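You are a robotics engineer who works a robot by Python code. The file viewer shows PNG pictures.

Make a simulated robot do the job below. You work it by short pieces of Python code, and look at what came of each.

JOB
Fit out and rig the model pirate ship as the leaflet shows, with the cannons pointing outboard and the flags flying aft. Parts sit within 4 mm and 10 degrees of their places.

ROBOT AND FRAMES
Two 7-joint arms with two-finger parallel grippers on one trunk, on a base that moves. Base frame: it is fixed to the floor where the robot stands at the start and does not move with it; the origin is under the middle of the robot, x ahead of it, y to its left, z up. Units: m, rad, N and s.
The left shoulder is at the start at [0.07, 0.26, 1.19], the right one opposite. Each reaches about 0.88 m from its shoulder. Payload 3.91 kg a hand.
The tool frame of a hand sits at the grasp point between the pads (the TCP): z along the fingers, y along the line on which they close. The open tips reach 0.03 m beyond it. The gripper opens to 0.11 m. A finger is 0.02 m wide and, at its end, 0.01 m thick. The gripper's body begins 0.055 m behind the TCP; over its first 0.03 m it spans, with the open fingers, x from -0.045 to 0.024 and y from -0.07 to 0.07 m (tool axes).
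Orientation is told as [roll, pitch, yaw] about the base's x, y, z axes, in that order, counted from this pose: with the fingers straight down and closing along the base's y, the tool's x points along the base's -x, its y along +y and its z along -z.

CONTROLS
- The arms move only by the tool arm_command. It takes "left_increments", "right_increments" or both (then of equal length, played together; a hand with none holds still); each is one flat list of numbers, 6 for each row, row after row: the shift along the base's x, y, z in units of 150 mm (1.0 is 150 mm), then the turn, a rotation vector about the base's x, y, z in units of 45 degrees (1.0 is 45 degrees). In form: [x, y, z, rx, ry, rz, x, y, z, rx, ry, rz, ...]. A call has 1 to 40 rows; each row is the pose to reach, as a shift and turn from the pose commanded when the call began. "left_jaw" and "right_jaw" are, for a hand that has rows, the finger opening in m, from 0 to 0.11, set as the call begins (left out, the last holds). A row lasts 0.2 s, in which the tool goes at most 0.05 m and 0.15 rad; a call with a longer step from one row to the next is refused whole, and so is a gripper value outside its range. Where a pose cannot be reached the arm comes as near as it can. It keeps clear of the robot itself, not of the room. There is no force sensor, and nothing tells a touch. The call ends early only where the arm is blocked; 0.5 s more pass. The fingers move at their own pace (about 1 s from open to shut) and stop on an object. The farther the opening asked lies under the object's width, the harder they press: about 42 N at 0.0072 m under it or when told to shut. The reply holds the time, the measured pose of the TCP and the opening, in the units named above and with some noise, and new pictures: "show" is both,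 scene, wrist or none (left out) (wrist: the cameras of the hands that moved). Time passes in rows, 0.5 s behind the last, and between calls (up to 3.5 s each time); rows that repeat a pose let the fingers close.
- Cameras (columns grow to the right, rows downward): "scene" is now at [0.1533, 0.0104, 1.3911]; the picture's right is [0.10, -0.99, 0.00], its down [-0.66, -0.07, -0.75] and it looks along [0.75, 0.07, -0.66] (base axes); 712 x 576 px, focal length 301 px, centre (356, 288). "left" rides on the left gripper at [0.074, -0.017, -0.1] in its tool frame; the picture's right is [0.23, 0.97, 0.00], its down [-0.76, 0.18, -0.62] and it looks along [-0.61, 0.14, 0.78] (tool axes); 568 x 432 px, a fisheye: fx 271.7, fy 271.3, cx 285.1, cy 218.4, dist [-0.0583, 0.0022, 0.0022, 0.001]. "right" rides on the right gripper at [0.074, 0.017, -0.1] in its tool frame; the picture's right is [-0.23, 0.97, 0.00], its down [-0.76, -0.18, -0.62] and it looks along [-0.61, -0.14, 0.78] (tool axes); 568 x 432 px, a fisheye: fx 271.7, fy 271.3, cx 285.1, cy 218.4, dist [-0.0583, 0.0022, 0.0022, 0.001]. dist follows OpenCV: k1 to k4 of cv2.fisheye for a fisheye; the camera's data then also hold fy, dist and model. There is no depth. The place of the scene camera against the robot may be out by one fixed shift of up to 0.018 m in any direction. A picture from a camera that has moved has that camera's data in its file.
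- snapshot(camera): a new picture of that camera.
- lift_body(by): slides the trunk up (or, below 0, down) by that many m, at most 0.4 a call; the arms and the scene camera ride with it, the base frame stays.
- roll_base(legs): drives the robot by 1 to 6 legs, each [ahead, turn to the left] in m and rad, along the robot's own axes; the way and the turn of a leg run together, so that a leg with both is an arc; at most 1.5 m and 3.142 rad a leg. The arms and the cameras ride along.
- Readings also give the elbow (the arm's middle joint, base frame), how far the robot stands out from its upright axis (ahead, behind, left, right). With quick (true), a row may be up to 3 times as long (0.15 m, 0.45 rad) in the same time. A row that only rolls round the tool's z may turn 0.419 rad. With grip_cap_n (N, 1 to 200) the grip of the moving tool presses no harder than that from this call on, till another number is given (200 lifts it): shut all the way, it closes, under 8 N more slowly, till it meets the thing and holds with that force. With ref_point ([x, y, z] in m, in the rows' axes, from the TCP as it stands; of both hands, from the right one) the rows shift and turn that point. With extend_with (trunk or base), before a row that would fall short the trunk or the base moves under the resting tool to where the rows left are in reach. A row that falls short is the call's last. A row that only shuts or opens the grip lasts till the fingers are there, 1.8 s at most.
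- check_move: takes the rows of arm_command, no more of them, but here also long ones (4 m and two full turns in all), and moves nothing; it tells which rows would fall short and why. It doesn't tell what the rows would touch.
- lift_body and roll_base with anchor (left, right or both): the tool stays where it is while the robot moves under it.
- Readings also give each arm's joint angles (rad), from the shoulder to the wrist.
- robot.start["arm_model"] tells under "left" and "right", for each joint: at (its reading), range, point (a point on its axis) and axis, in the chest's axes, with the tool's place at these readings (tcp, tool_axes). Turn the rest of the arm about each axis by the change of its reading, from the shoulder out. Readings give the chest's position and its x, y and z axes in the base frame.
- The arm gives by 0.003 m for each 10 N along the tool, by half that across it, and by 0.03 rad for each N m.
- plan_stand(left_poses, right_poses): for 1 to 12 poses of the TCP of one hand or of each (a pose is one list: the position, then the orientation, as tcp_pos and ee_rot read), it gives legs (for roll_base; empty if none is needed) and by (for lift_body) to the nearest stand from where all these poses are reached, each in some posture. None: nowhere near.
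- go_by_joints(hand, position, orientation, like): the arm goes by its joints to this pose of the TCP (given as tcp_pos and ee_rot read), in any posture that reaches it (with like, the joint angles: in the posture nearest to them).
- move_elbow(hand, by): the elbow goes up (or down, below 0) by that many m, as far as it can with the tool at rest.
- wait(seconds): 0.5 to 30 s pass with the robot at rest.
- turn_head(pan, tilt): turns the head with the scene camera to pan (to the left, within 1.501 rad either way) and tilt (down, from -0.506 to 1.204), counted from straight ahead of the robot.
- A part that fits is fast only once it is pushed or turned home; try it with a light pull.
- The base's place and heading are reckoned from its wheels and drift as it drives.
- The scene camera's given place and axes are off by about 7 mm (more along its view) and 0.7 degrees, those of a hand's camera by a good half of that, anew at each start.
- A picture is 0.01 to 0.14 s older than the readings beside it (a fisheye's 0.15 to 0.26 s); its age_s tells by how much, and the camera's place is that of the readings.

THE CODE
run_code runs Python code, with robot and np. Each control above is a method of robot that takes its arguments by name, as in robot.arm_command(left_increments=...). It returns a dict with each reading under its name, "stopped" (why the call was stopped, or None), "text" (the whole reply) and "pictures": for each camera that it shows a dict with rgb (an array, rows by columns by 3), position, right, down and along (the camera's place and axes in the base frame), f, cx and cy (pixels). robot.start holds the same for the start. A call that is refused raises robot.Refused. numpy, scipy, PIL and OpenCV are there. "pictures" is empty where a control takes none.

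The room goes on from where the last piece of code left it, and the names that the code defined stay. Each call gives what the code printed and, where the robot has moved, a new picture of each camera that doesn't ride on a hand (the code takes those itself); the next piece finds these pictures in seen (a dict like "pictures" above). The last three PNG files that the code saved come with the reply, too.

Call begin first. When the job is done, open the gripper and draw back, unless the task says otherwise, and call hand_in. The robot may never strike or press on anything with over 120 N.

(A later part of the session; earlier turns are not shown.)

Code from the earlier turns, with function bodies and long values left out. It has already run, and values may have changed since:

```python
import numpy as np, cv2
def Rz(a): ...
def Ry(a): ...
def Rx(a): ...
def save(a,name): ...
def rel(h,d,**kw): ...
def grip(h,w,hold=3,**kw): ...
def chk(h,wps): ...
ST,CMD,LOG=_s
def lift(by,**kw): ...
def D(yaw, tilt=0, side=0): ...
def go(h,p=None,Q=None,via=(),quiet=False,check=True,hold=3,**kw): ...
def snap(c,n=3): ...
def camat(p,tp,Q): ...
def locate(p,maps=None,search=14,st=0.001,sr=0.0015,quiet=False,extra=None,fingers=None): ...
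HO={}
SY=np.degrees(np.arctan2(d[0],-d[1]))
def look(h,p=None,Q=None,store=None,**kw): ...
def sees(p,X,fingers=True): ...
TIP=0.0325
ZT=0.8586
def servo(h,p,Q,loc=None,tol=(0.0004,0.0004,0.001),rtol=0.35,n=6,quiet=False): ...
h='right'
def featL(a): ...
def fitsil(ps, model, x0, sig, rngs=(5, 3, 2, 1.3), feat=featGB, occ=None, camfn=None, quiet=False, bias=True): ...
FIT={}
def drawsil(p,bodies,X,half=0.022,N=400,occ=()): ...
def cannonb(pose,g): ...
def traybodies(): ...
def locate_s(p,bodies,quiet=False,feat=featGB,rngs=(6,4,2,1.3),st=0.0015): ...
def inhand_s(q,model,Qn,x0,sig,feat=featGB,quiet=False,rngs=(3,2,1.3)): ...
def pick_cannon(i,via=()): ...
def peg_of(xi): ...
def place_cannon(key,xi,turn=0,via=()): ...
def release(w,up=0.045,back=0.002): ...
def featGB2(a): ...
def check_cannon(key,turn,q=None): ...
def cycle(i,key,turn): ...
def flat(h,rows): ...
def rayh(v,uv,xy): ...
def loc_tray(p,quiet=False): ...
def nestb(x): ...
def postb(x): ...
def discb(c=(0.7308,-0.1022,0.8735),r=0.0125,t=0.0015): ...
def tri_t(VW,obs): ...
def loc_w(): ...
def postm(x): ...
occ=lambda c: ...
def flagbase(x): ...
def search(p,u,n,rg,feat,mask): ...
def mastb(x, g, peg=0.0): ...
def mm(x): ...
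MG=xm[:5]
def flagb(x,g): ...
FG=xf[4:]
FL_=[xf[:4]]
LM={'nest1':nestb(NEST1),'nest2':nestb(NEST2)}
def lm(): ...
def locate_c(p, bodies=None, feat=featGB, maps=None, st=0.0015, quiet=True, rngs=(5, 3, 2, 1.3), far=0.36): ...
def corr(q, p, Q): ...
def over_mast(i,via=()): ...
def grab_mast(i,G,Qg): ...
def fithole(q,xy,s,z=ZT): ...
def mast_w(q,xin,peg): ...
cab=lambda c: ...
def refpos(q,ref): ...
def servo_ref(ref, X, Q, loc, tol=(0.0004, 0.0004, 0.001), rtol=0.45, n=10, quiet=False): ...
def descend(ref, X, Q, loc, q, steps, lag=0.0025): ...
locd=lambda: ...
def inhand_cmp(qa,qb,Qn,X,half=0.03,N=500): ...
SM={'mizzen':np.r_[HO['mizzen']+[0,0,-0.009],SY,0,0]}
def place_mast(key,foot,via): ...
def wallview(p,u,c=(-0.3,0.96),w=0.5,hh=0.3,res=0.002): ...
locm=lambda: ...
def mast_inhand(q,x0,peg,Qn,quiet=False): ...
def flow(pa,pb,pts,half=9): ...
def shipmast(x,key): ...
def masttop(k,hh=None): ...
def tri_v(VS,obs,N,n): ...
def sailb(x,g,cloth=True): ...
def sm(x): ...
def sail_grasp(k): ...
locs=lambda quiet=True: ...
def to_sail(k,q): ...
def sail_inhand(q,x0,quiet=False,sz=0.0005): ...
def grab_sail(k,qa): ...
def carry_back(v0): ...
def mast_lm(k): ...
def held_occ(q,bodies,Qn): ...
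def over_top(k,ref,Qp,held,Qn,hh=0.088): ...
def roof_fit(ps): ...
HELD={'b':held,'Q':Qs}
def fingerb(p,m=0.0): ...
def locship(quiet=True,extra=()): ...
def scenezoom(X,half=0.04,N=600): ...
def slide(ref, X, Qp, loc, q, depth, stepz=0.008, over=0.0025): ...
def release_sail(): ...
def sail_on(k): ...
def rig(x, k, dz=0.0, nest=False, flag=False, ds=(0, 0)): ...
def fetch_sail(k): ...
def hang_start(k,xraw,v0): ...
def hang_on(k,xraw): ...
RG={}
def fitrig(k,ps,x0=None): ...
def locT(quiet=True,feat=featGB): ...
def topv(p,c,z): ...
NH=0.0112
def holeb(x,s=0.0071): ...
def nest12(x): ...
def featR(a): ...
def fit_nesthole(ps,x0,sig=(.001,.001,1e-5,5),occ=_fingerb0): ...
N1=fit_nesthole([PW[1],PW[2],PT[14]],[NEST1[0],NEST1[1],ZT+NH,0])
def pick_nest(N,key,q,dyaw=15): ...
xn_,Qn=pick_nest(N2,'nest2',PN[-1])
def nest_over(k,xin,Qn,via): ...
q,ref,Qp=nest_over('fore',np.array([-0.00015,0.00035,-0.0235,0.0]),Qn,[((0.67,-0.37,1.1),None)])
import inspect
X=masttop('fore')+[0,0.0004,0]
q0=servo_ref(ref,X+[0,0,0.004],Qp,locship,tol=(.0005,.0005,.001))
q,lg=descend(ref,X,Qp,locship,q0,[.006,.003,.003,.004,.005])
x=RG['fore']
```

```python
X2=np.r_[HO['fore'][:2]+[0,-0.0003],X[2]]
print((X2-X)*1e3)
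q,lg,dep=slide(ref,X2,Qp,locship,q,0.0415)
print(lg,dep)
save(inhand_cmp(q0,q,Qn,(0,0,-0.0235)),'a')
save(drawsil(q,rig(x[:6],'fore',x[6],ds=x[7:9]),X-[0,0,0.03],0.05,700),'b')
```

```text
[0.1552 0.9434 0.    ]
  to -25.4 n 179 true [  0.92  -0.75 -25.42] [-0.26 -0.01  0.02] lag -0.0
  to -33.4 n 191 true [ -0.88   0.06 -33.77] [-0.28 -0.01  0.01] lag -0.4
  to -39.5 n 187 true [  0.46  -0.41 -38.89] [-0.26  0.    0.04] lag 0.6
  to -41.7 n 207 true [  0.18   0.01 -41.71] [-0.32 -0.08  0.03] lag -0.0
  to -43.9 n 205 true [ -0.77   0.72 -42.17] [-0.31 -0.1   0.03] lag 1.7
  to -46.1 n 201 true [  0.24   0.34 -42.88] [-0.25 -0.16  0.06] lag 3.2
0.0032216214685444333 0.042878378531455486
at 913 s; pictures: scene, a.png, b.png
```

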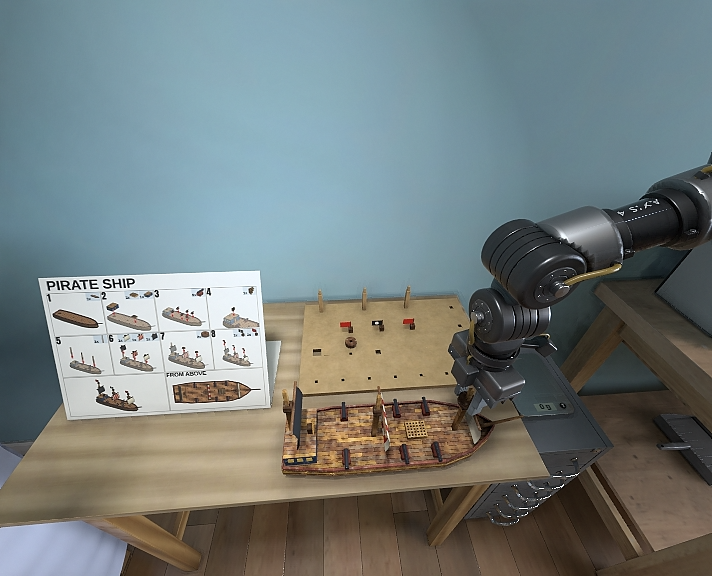

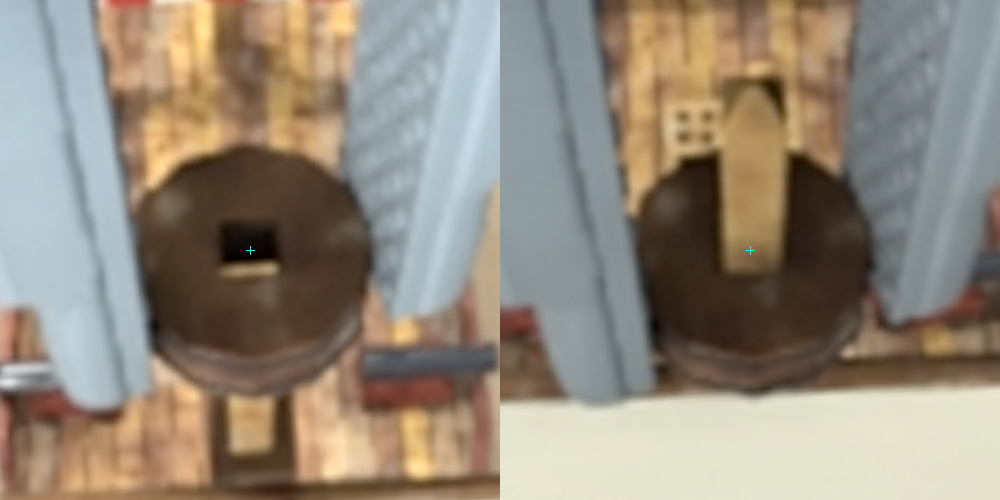

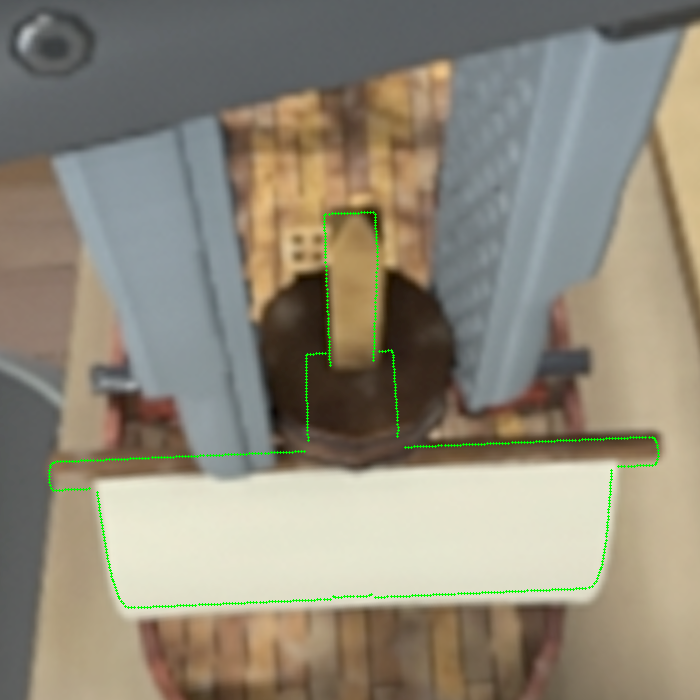

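```python
release(0.046,up=0.10)
HELD['b']=[]
PSa=[]
q1=look(h,(0.59,-0.30,1.10),D(170,25),PSa,via=[((0.56,-0.30,1.14),D(135,12))] if False else ())
save(q1['rgb'],'a')
x=RG['fore']
save(drawsil(q1,rig(x[:6],'fore',x[6],ds=x[7:9]),X-[0,0,0.05],0.07,800),'b')
```

```text
loc n 132 / 143 med 0.16 tool [ 0.5911 -0.2987  1.1008] -cmd [1.1 1.3 0.8] [0.12 0.04 0.24] -read [ 1.6  1.7 -1.7]
at 921 s; pictures: scene, a.png, b.png
```

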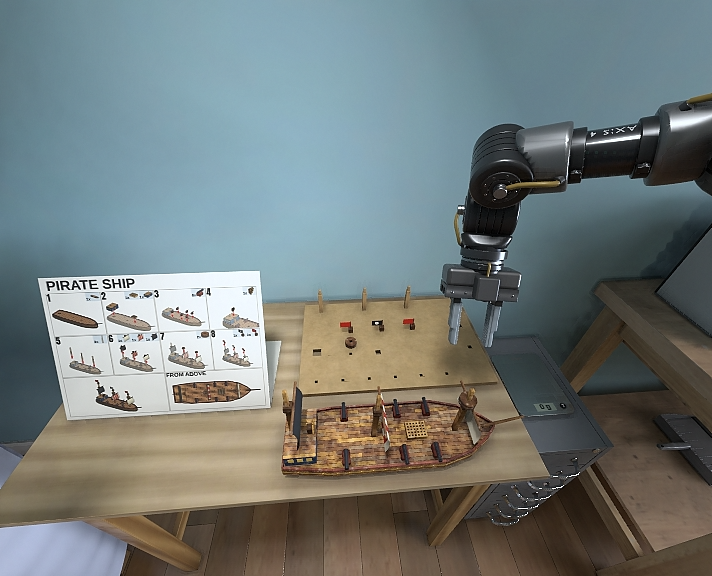

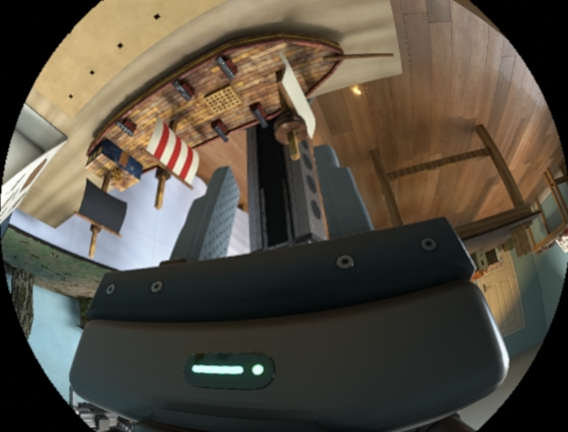

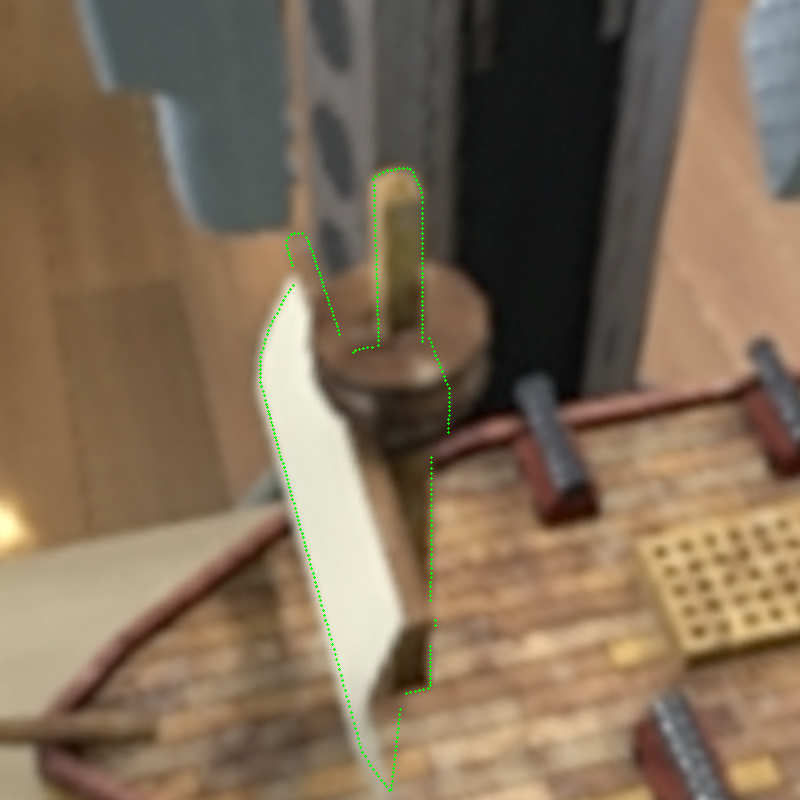

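```python
go(h,(0.66,-0.22,1.17),D(105),jaw=0.05)
r=lift(-0.08)
print(CMD[h][0],CMD['left'][0])
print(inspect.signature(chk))
try:
    print(chk(h,(N1[0],N1[1],ZT+0.002+TIP),D(104.3)))
except Exception as e: print(e)
```

```text
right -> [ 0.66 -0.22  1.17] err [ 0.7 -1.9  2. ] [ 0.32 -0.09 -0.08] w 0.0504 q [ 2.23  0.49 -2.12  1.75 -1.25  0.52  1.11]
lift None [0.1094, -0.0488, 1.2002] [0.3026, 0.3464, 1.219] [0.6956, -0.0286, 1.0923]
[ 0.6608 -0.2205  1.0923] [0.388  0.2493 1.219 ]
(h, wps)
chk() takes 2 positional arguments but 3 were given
at 926 s; pictures: scene
```

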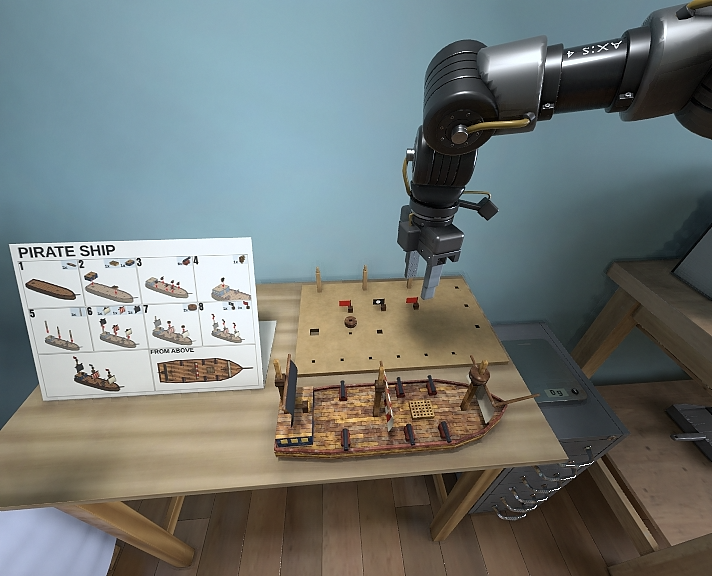

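```python
print(chk(h,[(np.array([N1[0],N1[1],1.0]),D(104.3)),(np.array([N1[0],N1[1],ZT+0.002+TIP]),D(104.3))]))
for F in FL_:
    print(F, chk(h,[(np.array([F[0],F[1],1.0]),D(90)),(np.array([F[0],F[1],ZT+0.002+TIP]),D(90))]))
print(FG, NH, MG)
```

```text
every row is in reach
{'stopped': None, 'text': 'every row is in reach', 'every row is in reach': '', 'pictures': {}}
every row is in reach
[ 0.8112 -0.1065  0.8586  0.6344] {'stopped': None, 'text': 'every row is in reach', 'every row is in reach': '', 'pictures': {}}
every row is in reach
[ 0.8117 -0.1913  0.8586  0.3536] {'stopped': None, 'text': 'every row is in reach', 'every row is in reach': '', 'pictures': {}}
every row is in reach
[ 0.8126 -0.2761  0.8584 -0.1422] {'stopped': None, 'text': 'every row is in reach', 'every row is in reach': '', 'pictures': {}}
[0.0117 0.0132 0.0371 0.0276 0.0193] 0.0112 [0.0088 0.0919 0.0123 0.0061 0.1461]
at 926 s; pictures: scene
```

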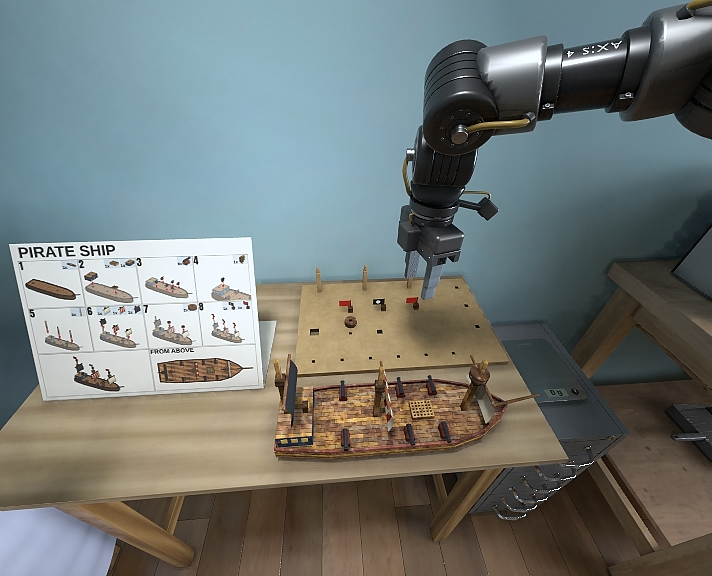

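```python
go(h,(N1[0],N1[1],0.955),D(104.3),jaw=0.040,via=[(np.array([0.74,-0.14,1.07]),D(104.3))])
q=locT(False)
tq=camat(q,np.zeros(3),D(0))
for b in fingerb(tq,0.0): print(np.round(b.min(0)*1e3,1),np.round(b.max(0)*1e3,1),len(b))
save(q['rgb'],'a')
save(drawsil(q,nest12(N1)+flagb(FL_[0],FG),np.array([0.785,-0.105,0.87]),0.06,800),'b')
```

```text
right -> [ 0.7666 -0.1045  0.955 ] err [ 1.5  0.5 -0.5] [-0.35 -0.03  0.1 ] w 0.0424 q [ 1.83  0.05 -2.25  1.   -1.13  0.56  0.92]
  locc n 421 52 rms 0.48 tool [ 0.7653 -0.1008  0.9543] -cmd [-1.4  3.7 -0.7] -read [-0.1  2.2 -0.5] [ 0.05 -0.11  0.07]
[-10.  -32.9 -32.5] [ 10.  -21.9  -2.5] 8
[-10.5 -40.7  -8.5] [ 10.5 -21.7  53.5] 8
[-10.   21.9 -32.5] [10.  32.9 -2.5] 8
[-10.5  21.7  -8.5] [10.5 40.7 53.5] 8
at 929 s; pictures: scene, a.png, b.png
```

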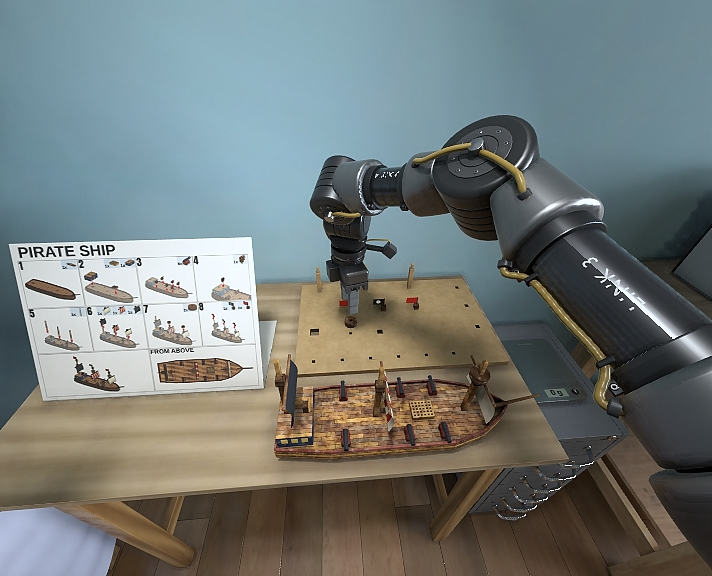

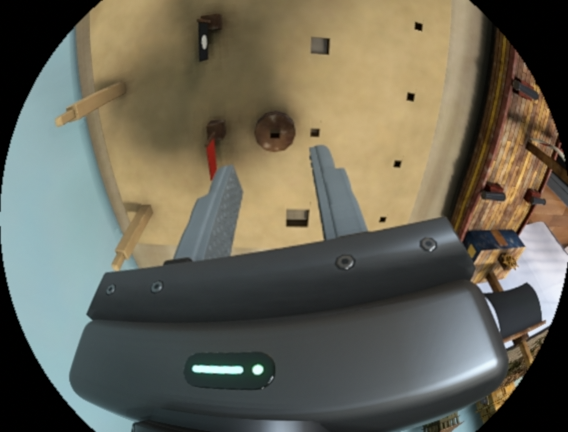

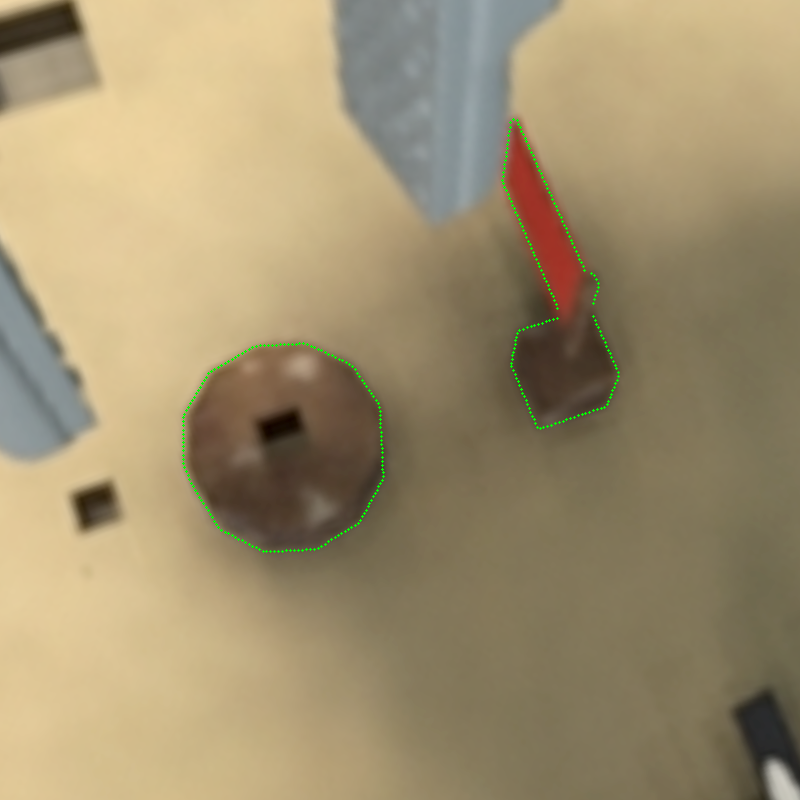

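```python
def pick_nest(N,key,q,dyaw=15,jaw=0.038):
    LM[key]=nest12(N); yaw=90+N[3]+dyaw; Qg=D(yaw); G=np.array([N[0],N[1],ZT+0.002+TIP]); Qn=D(90+dyaw)
    grip(h,jaw,hold=4,quiet=True)
    go(h,*corr(q,G+[0,0,0.04],Qg),quiet=True); q=locT(False)
    go(h,*corr(q,G+[0,0,0.018],Qg),quiet=True,step=0.008); q=locT(False)
    go(h,*corr(q,G+[0,0,0.004],Qg),step=0.006,quiet=True)
    q=servo(h,G,Qg,loc=locT,tol=(0.0006,0.0006,0.0008),rtol=0.6)
    grip(h,0.0,hold=8,grip_cap_n=15); del LM[key]; qg=locT()
    tp,Q=qg['true']; Rr=Qn@Q.T; x0=np.r_[Rr@(N[:3]-tp),0]; print('at grasp',x0*1e3)
    x1=fit_nesthole([camat(qg,np.zeros(3),Qn)],x0,(.001,.001,1e-5,8))
    rel(h,(0,0,0.045),step=0.008,hold=3,quiet=True); q=snap(h,5); tq=camat(q,np.zeros(3),Qn)
    x2=fit_nesthole([tq],x1,(.001,.001,1e-5,8))
    A=drawsil(tq,holeb(x1),x1[:3],0.025,550); B=drawsil(camat(qg,np.zeros(3),Qn),holeb(x1),x1[:3],0.025,550)
    save(np.hstack([B,A]),'a'); return x1,x2,Qn
xa_,xb_,Qn=pick_nest(N1,'nest1',q)
print(xa_,xb_)
```

```text
locc n 388 36 rms 0.48 tool [ 0.7677 -0.1048  0.9326] -cmd [-0.3  3.4 -1.3] -read [ 0.6  3.  -0.2] [-0.07 -0.11  0.04]
  locc n 413 18 rms 0.51 tool [ 0.7655 -0.1046  0.9104] -cmd [-1.4  3.3 -1.9] -read [-0.4  2.8 -0. ] [-0.02 -0.14  0.03]
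  servo 0 n 427 [-0.57  0.39  4.41] [ 0.08 -0.13 -0.26]
  servo 1 n 418 [-0.37 -0.25  0.26] [-0.41 -0.07  0.23]
right at [ 0.7692 -0.1091  0.8946] err mm [ 0.7 -1.  -0. ] rot deg [-0.51  0.05  0.22] w 0.0281 t 938.3
at grasp [ -0.3697   0.555  -23.4873   0.    ]
  sil n 34 rms 0.27 [-0.0002  0.0007 -0.0235 -0.5285 -0.0826] sd [   0.06    0.08    0.01 1501.83   81.76]
  sil n 32 rms 0.74 [-0.0001  0.0015 -0.0235  2.0261 -0.2193] sd [   0.08    0.11    0.01 1869.78  122.11]
[-0.0002  0.0007 -0.0235 -0.5285] [-0.0001  0.0015 -0.0235  2.0261]
at 940 s; pictures: scene, a.png
```

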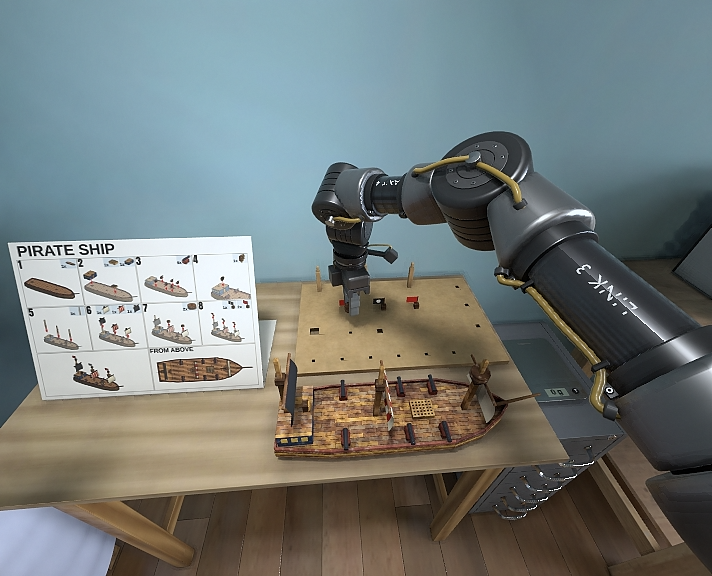

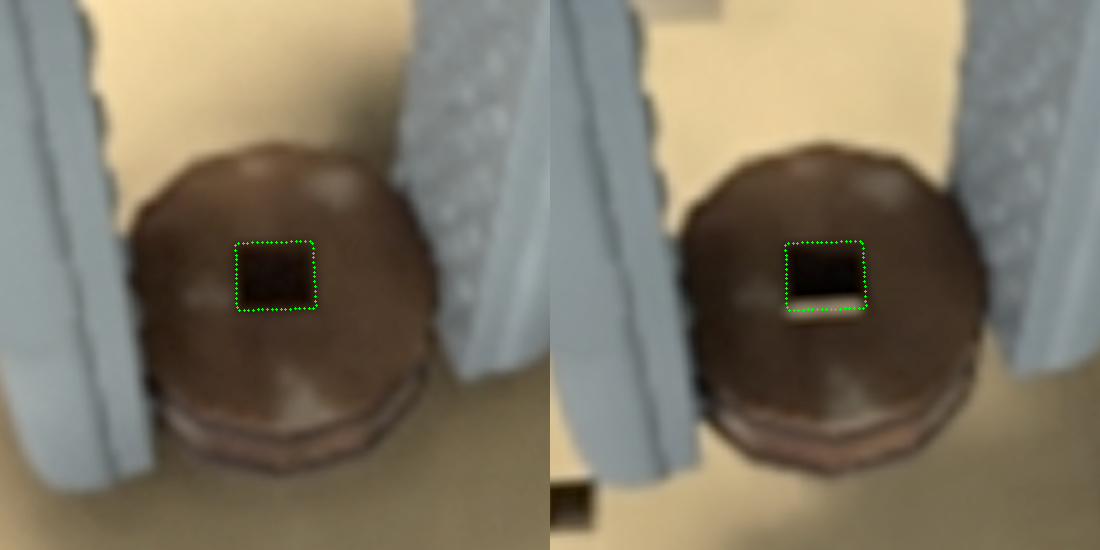

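```python
xin=xa_.copy()
go(h,(0.72,-0.13,1.06),D(105),quiet=True)
lift(0.06)
q,ref,Qp=nest_over('main',xin,Qn,via=[(np.array([0.66,-0.135,1.125]),D(105))])
X=masttop('main'); print((refpos(q,ref)-X)*1e3, (X-HO['main'])*1e3)
```

```text
lift None [0.111, -0.0464, 1.2573] [0.3045, 0.3464, 1.2779] [0.727, 0.0739, 1.1176]
right -> [ 0.5204 -0.1368  1.1154] err [ 0.1 -1.6  2.3] [0.09 0.09 0.1 ] w 0.0281 q [ 2.18  0.37 -1.9   2.22 -1.14  0.39  1.75]
  loc n 87 / 111 med 0.22 tool [ 0.519  -0.1352  1.1153] -cmd [-1.4  1.6 -0. ] [0.08 0.06 0.18] -read [ 1.7  2.4 -0.1]
  locc n 68 111 rms 0.64 tool [ 0.5197 -0.1366  1.1104] -cmd [-2.2  1.9 -0. ] -read [ 0.5  1.3 -0.2] [-0.06 -0.12  0.01]
  sil n 187 rms 0.67 [ 1.1494 -0.1305  0.    ] sd [27.64 34.25  0.1 ]
lean was [ 0.8885 -0.176 ] now [ 1.1494 -0.1305]
[-0.7583  0.3014 55.003 ] [ -0.4465  -2.4456 138.4582]
at 947 s; pictures: scene, b.png
```

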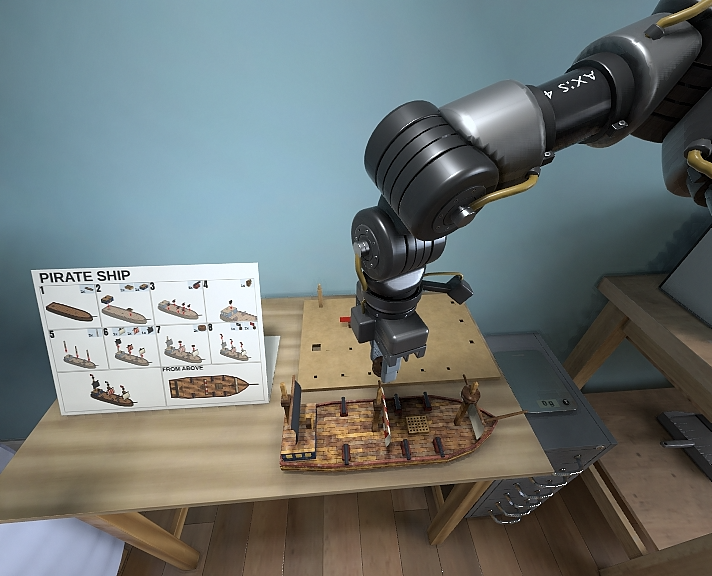

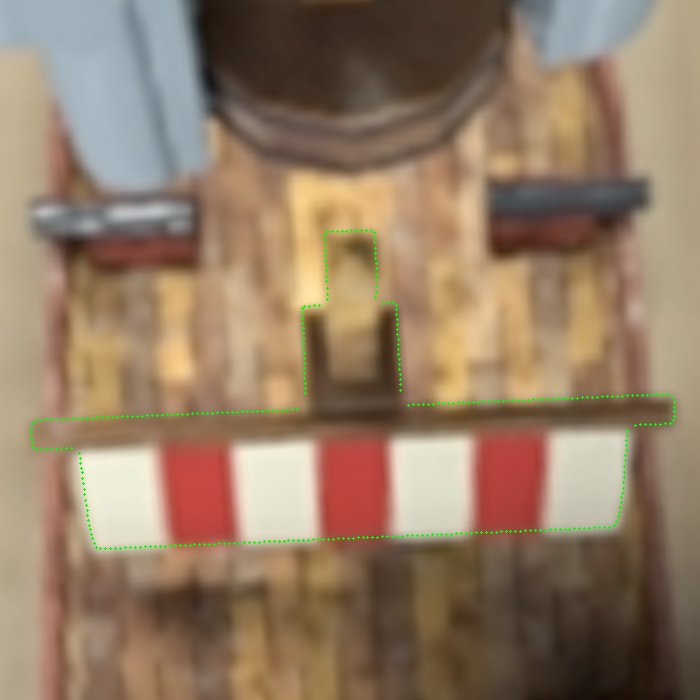

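```python
X=masttop('main')+[0,-0.0001,0]
go(h,*corr(q,X-Qp@ref+[0,0,0.008],Qp),step=0.015,quiet=True)
q0=servo_ref(ref,X+[0,0,0.004],Qp,locship,tol=(.0005,.0005,.001))
print((refpos(q0,ref)-X)*1e3)
q,lg=descend(ref,X,Qp,locship,q0,[.006,.003,.003,.004,.005])
print(lg)
save(inhand_cmp(q0,q,Qn,(0,0,-0.0235)),'a')
x=RG['main']
save(drawsil(q,rig(x[:6],'main',x[6],ds=x[7:9]),X-[0,0,0.02],0.05,700),'b')
```

```text
servo 0 n 250 [-0.28 -0.68  3.72] [ 0.11 -0.08  0.17]
  servo 1 n 269 [0.2  0.45 0.65] [ 0.11 -0.05  0.15]
[0.1978 0.4527 4.6496]
  down 6.0 n 263 true [-0.38  1.08 -1.56] [ 0.07 -0.02  0.17] lag -0.2
  down 9.0 n 292 true [-0.2   1.64 -3.21] [ 0.09 -0.04  0.17] lag 1.1
  down 12.0 n 288 true [ 0.05  2.05 -6.8 ] [ 0.06 -0.01  0.16] lag 0.6
  down 16.0 n 298 true [  0.41   1.79 -10.67] [ 0.09 -0.01  0.15] lag 0.7
  down 21.0 n 293 true [  0.23   1.16 -16.6 ] [ 0.13 -0.03  0.16] lag -0.3
-0.00025167942240478247
at 956 s; pictures: scene, a.png, b.png
```

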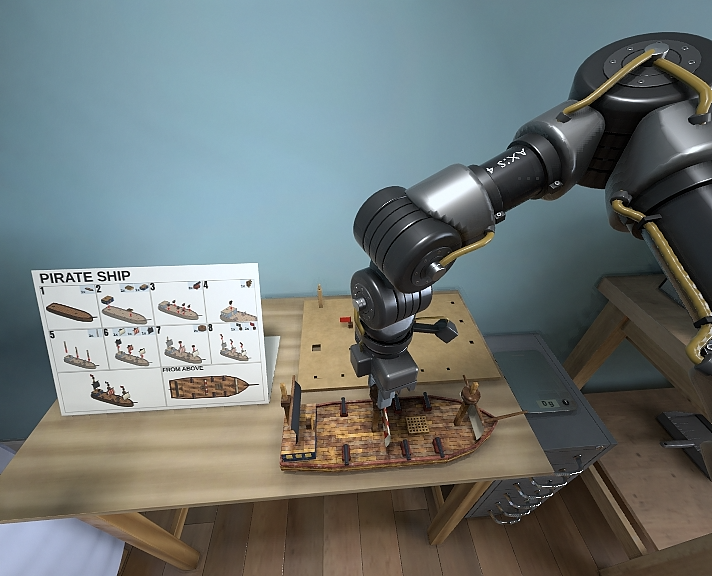

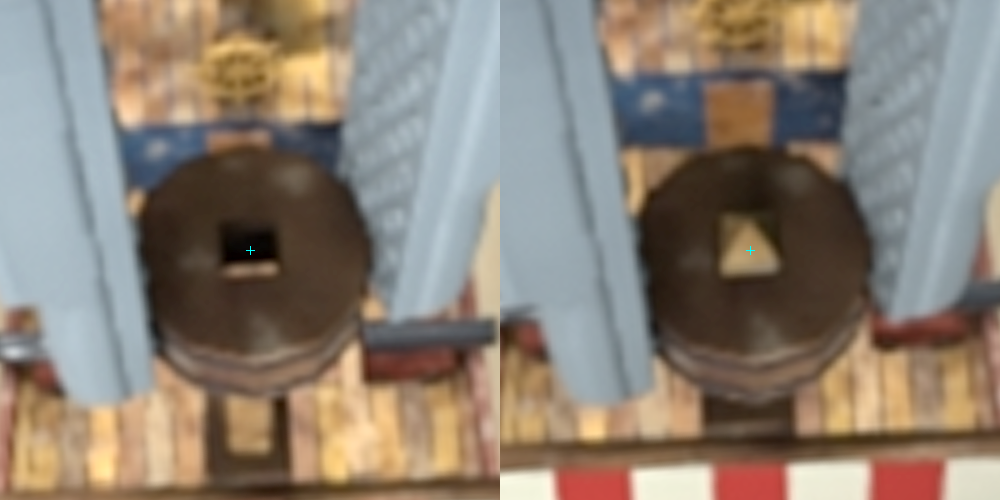

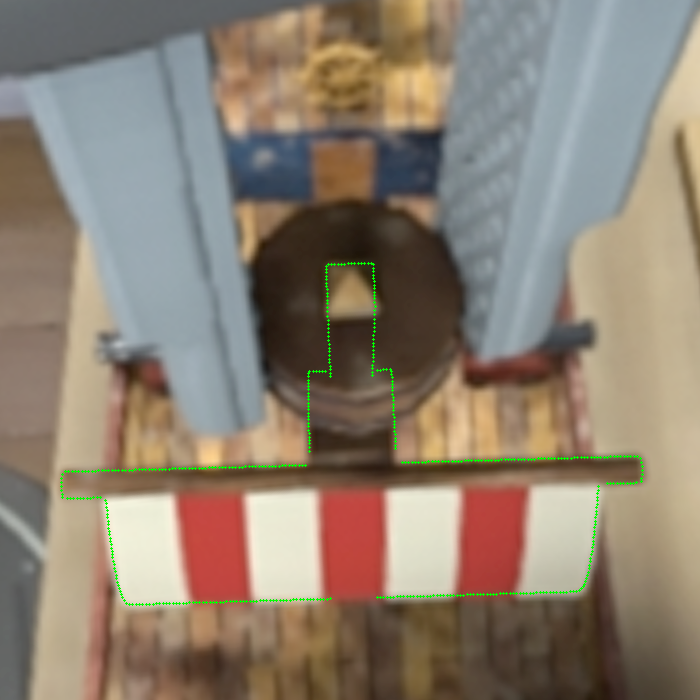

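```python
X2=np.r_[HO['main'][:2]+[0,0.0],X[2]]
q,lg,dep=slide(ref,X2,Qp,locship,q,0.0415)
print(lg,dep)
save(inhand_cmp(q0,q,Qn,(0,0,-0.0235)),'a')
save(drawsil(q,rig(x[:6],'main',x[6],ds=x[7:9]),X-[0,0,0.03],0.05,700),'b')
```

```text
to -24.6 n 295 true [ -0.47  -0.18 -24.28] [ 0.17 -0.01  0.16] lag 0.3
  to -32.6 n 302 true [ -0.07  -0.6  -32.13] [0.15 0.04 0.15] lag 0.5
  to -39.5 n 307 true [ -0.55  -0.07 -38.59] [ 0.13 -0.03  0.16] lag 0.9
  to -41.7 n 310 true [ -0.38   0.2  -41.11] [ 0.07 -0.01  0.16] lag 0.6
  to -43.9 n 304 true [ -0.47  -0.37 -42.05] [ 0.17 -0.07  0.17] lag 1.8
  to -46.1 n 307 true [ -0.5    0.26 -42.24] [ 0.22 -0.12  0.16] lag 3.9
0.0038630767743150773 0.04223692322568484
at 964 s; pictures: scene, a.png, b.png
```

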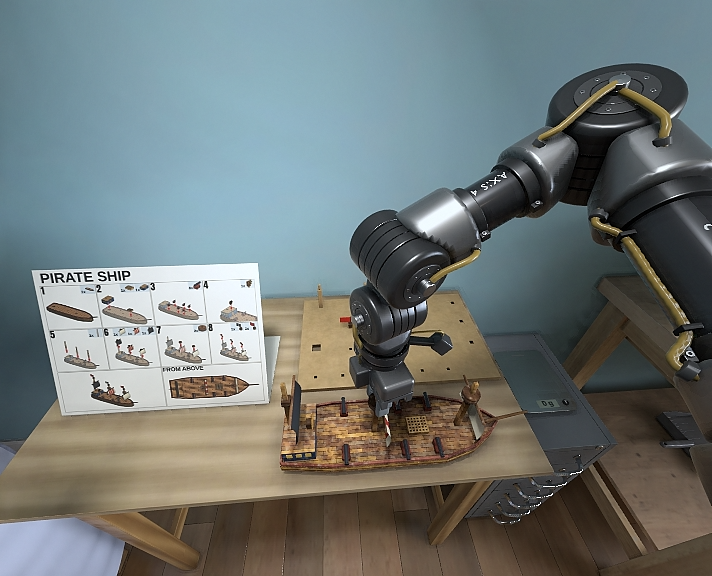

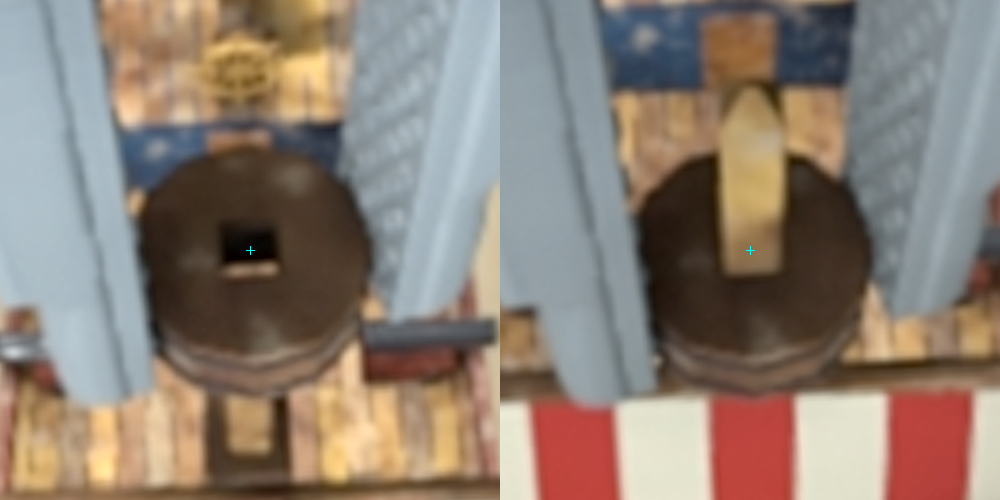

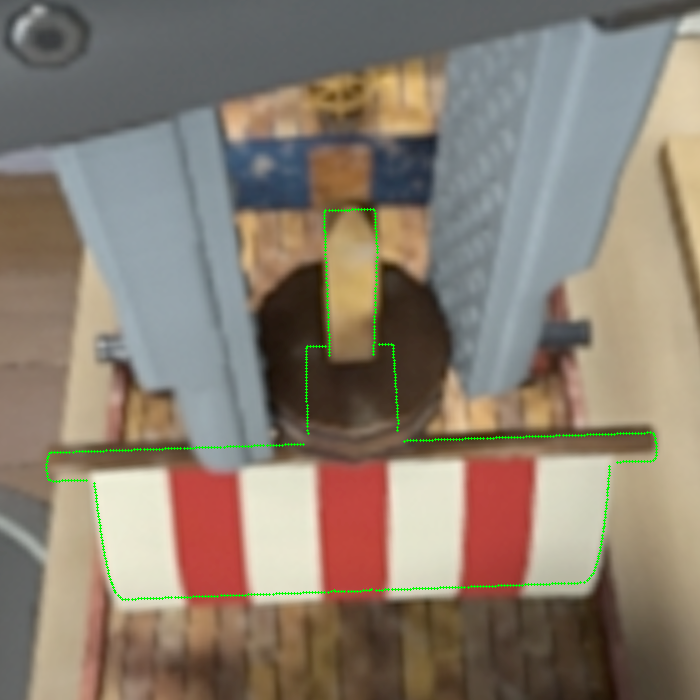

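```python
release(0.046,up=0.11,back=0.003)
HELD['b']=[]
grip(h,0.08,hold=2,quiet=True)
PSa=[]
look(h,(0.59,-0.30,1.095),D(170,25),PSa)
look(h,(0.59,-0.13,1.095),D(185,25),PSa)
look(h,(0.60,0.0,1.125),D(185,25),PSa)
ims=[]
for k,p in zip(('fore','main','mizzen'),PSa):
    x=RG[k] if k in RG else np.r_[SM[k][:6],0.0008,0,0]
    ims.append(drawsil(p,rig(x[:6],k,x[6],ds=x[7:9]),masttop(k)-[0,0,0.035],0.055,550))
save(np.hstack(ims),'a')
```

```text
loc n 128 / 144 med 0.15 tool [ 0.5897 -0.2985  1.0942] -cmd [-0.3  1.5 -0.8] [ 0.15  0.12 -0.03] -read [2.3 2.5 0.8]
  loc n 225 / 247 med 0.17 tool [ 0.5919 -0.128   1.0957] -cmd [1.9 2.  0.7] [-0.12  0.38  0.1 ] -read [ 0.1  4.  -0.2]
  loc n 140 / 165 med 0.19 tool [0.5991 0.0021 1.1236] -cmd [-0.9  2.1 -1.4] [ 0.38 -0.02  0.08] -read [ 0.8  1.7 -1. ]
at 977 s; pictures: scene, a.png
```

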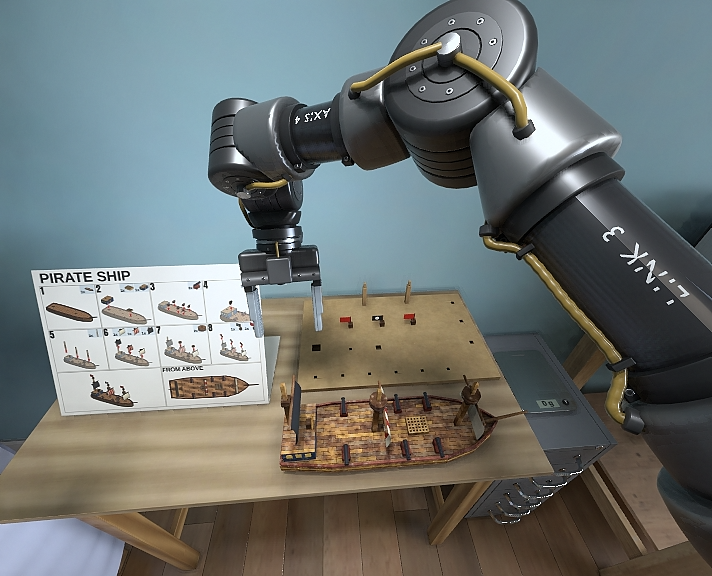

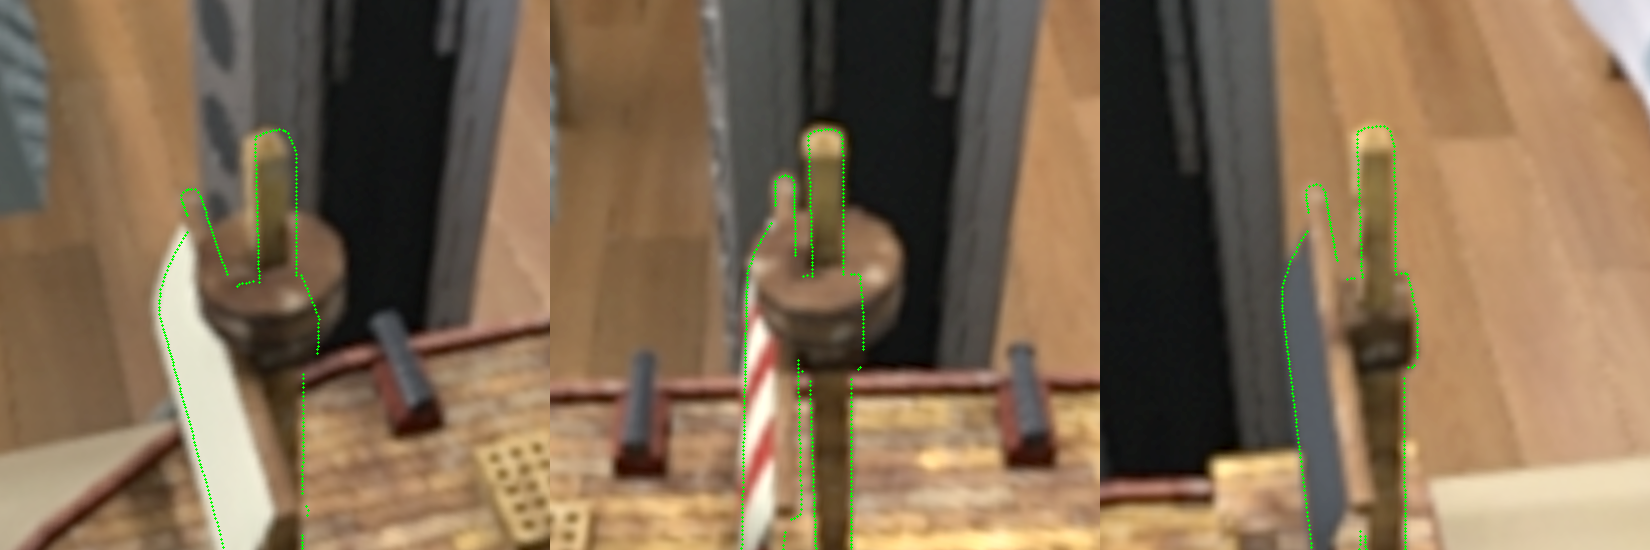

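```python
look(h,(0.55,-0.03,1.15),D(120,0),PSa)
look(h,(0.52,-0.02,1.14),D(90,0),PSa)
look(h,(0.52,-0.16,1.11),D(90,0),PSa,via=[(np.array([0.52,-0.12,1.14]),D(90))])
look(h,(0.52,-0.31,1.11),D(90,0),PSa)
def rig2(x,k,dz=0.0,ds=(0,0),nest=None):
    B=rig(x[:6],k,dz,ds=ds); R=Rx(x[4])@Ry(x[5])
    if k!='mizzen':
        c=np.array(x[:3])+R@[0,0,MG[4]-0.042+NH]; B=B+nest12(np.r_[c,x[3]])
    return B
def fitrig2(k,ps):
    x0=RG[k].copy() if k in RG else np.r_[SM[k][:3],SY,SM[k][4:6],0.0008,0,0]
    ps=[p for p in ps if sees(p,masttop(k),False)]; best_=None
    for l0 in (0.3,1.1):
        x0[4]=l0; x=fitsil(ps,lambda x:rig2(x[:6],k,x[6],ds=x[7:9]),x0,[2e-4,2e-4,1e-5,1.5,1,1,.002,1.5,1.5],rngs=(3,2,1.3),feat=None,occ=fingerb,bias=False,quiet=True)
        if best_ is None or FIT['rms']<best_[0]: best_=(FIT['rms'],x)
    x=best_[1]; SM[k]=x[:6]; RG[k]=x; print(k,len(ps),'rms %.2f'%best_[0],np.round(x[3:6],2),'top off socket',(masttop(k)-HO[k])*1e3)
    return [drawsil(p,rig2(x[:6],k,x[6],ds=x[7:9]),masttop(k)-[0,0,0.015],0.03,300) for p in (ps+ps+ps)[:6]]
rows=[np.hstack(fitrig2(k,PSa)) for k in ('fore','main','mizzen')]
save(np.vstack(rows),'a')
```

```text
loc n 137 / 146 med 0.11 tool [ 0.5475 -0.0271  1.1489] -cmd [-2.5  2.9 -1.1] [ 0.46 -0.13  0.26] -read [-0.4  1.6  0.1]
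  loc n 139 / 148 med 0.13 tool [ 0.5177 -0.0167  1.1388] -cmd [-2.3  3.3 -1.2] [-0.02 -0.06  0.24] -read [-0.4  1.7 -0.3]
  loc n 165 / 184 med 0.16 tool [ 0.5184 -0.1579  1.1095] -cmd [-1.6  2.1 -0.5] [-0.15 -0.01  0.32] -read [1.1 2.9 0.1]
  loc n 101 / 112 med 0.17 tool [ 0.5174 -0.3081  1.1108] -cmd [-2.6  1.9  0.8] [ 0.07 -0.2   0.29] -read [ 0.5  1.5 -1.1]
fore 4 rms 0.87 [ 0.07  1.31 -0.11] top off socket [ -0.1309  -3.4439 138.6255]
main 5 rms 0.94 [ 0.13  1.08 -0.18] top off socket [ -0.3992  -2.8473 138.452 ]
mizzen 4 rms 0.75 [0.34 1.24 0.08] top off socket [ -0.1917  -3.0171 138.117 ]
at 986 s; pictures: scene, a.png
```

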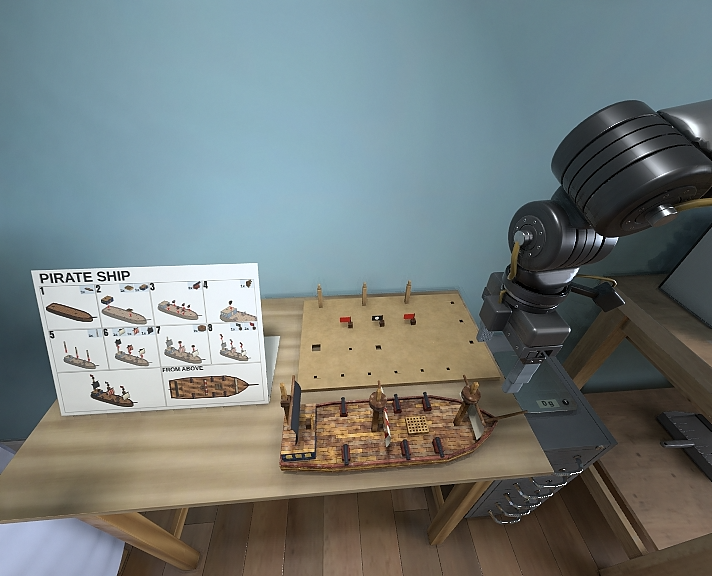

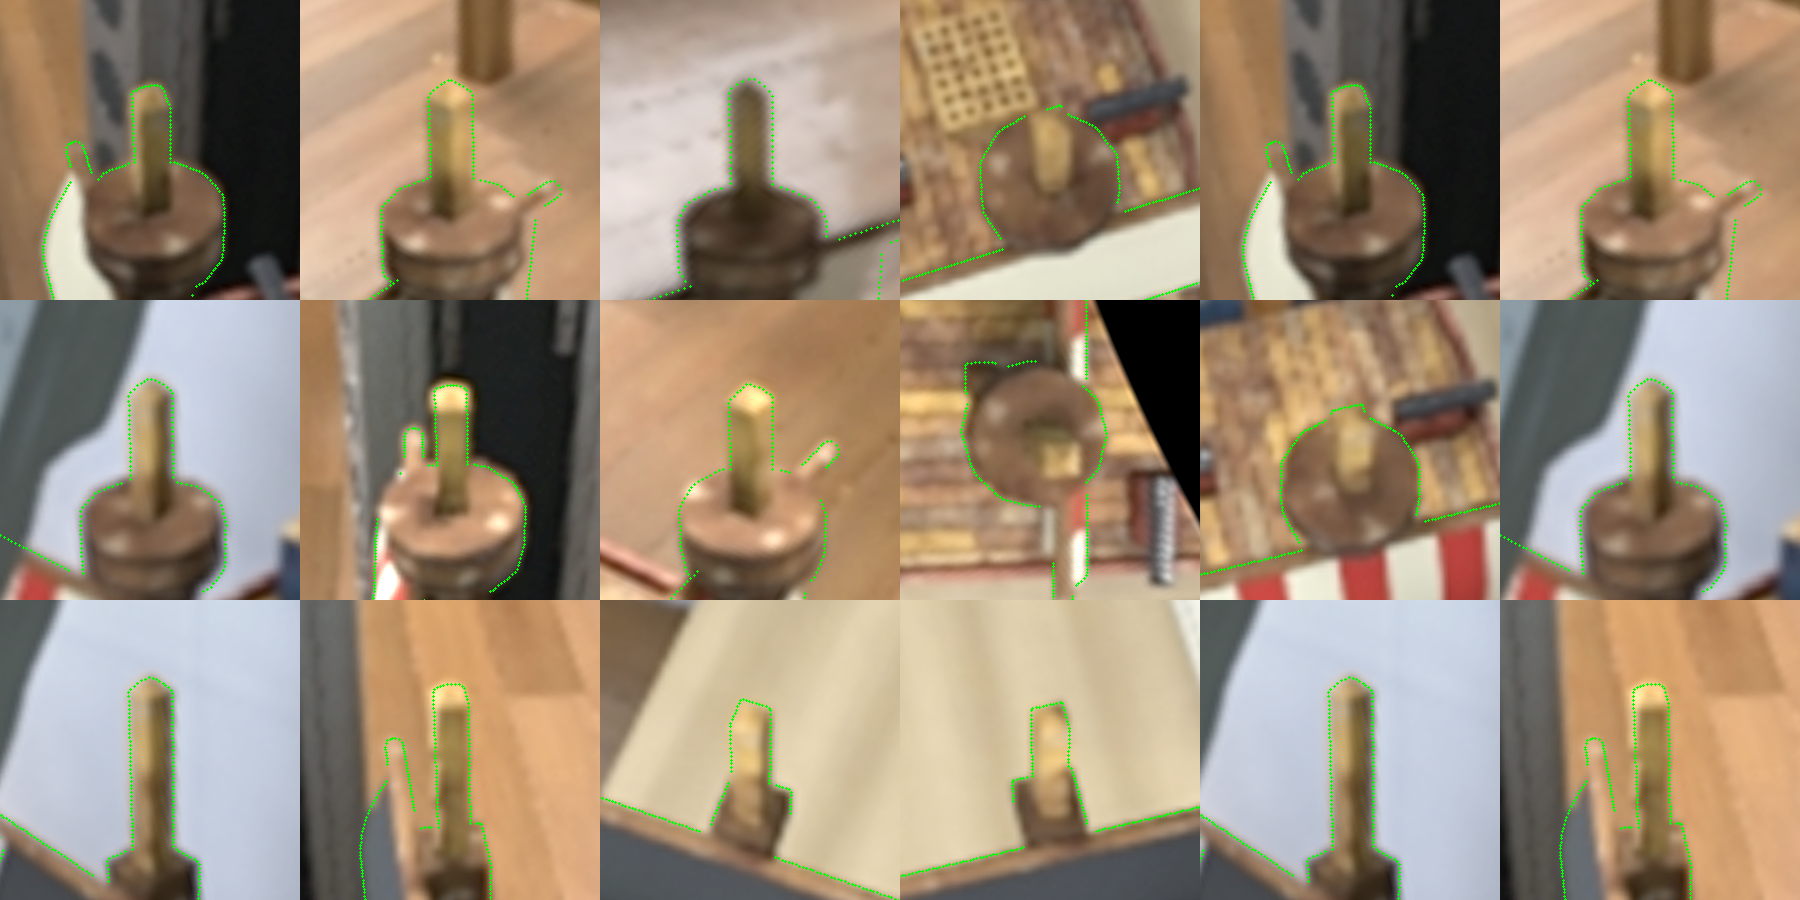

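```python
go(h,(0.66,-0.22,1.15),D(90),jaw=0.03,quiet=True,via=[(np.array([0.56,-0.30,1.14]),D(90))])
lift(-0.07)
F=FL_[0]
print(chk(h,[(np.array([F[0],F[1],1.0]),D(90)),(np.array([F[0],F[1],ZT+0.002+TIP]),D(90))])['text'])
go(h,(F[0],F[1],0.965),D(90),via=[(np.array([0.78,-0.14,1.04]),D(90))])
q=locT(False)
save(q['rgb'],'a')
save(np.hstack([drawsil(q,flagb(FL_[i],FG),FL_[i][:3]+[0,0.008,0.018],0.035,600) for i in (0,1)]),'b')
```

```text
lift None [0.1091, -0.0467, 1.1874] [0.3037, 0.3466, 1.2091] [0.6936, -0.0284, 1.0836]
every row is in reach
every row is in reach
right -> [ 0.8112 -0.1065  0.965 ] err [ 2.2  2.5 -3.4] [-0.06  0.17  0.02] w 0.0318 q [ 1.78 -0.12 -2.56  0.58 -1.08  0.94  1.02]
  locc n 317 4 rms 0.55 tool [ 0.8112 -0.1     0.961 ] -cmd [-0.   6.6 -4. ] -read [ 0.3  4.7 -0.6] [ 0.04 -0.07  0.09]
at 993 s; pictures: scene, a.png, b.png
```

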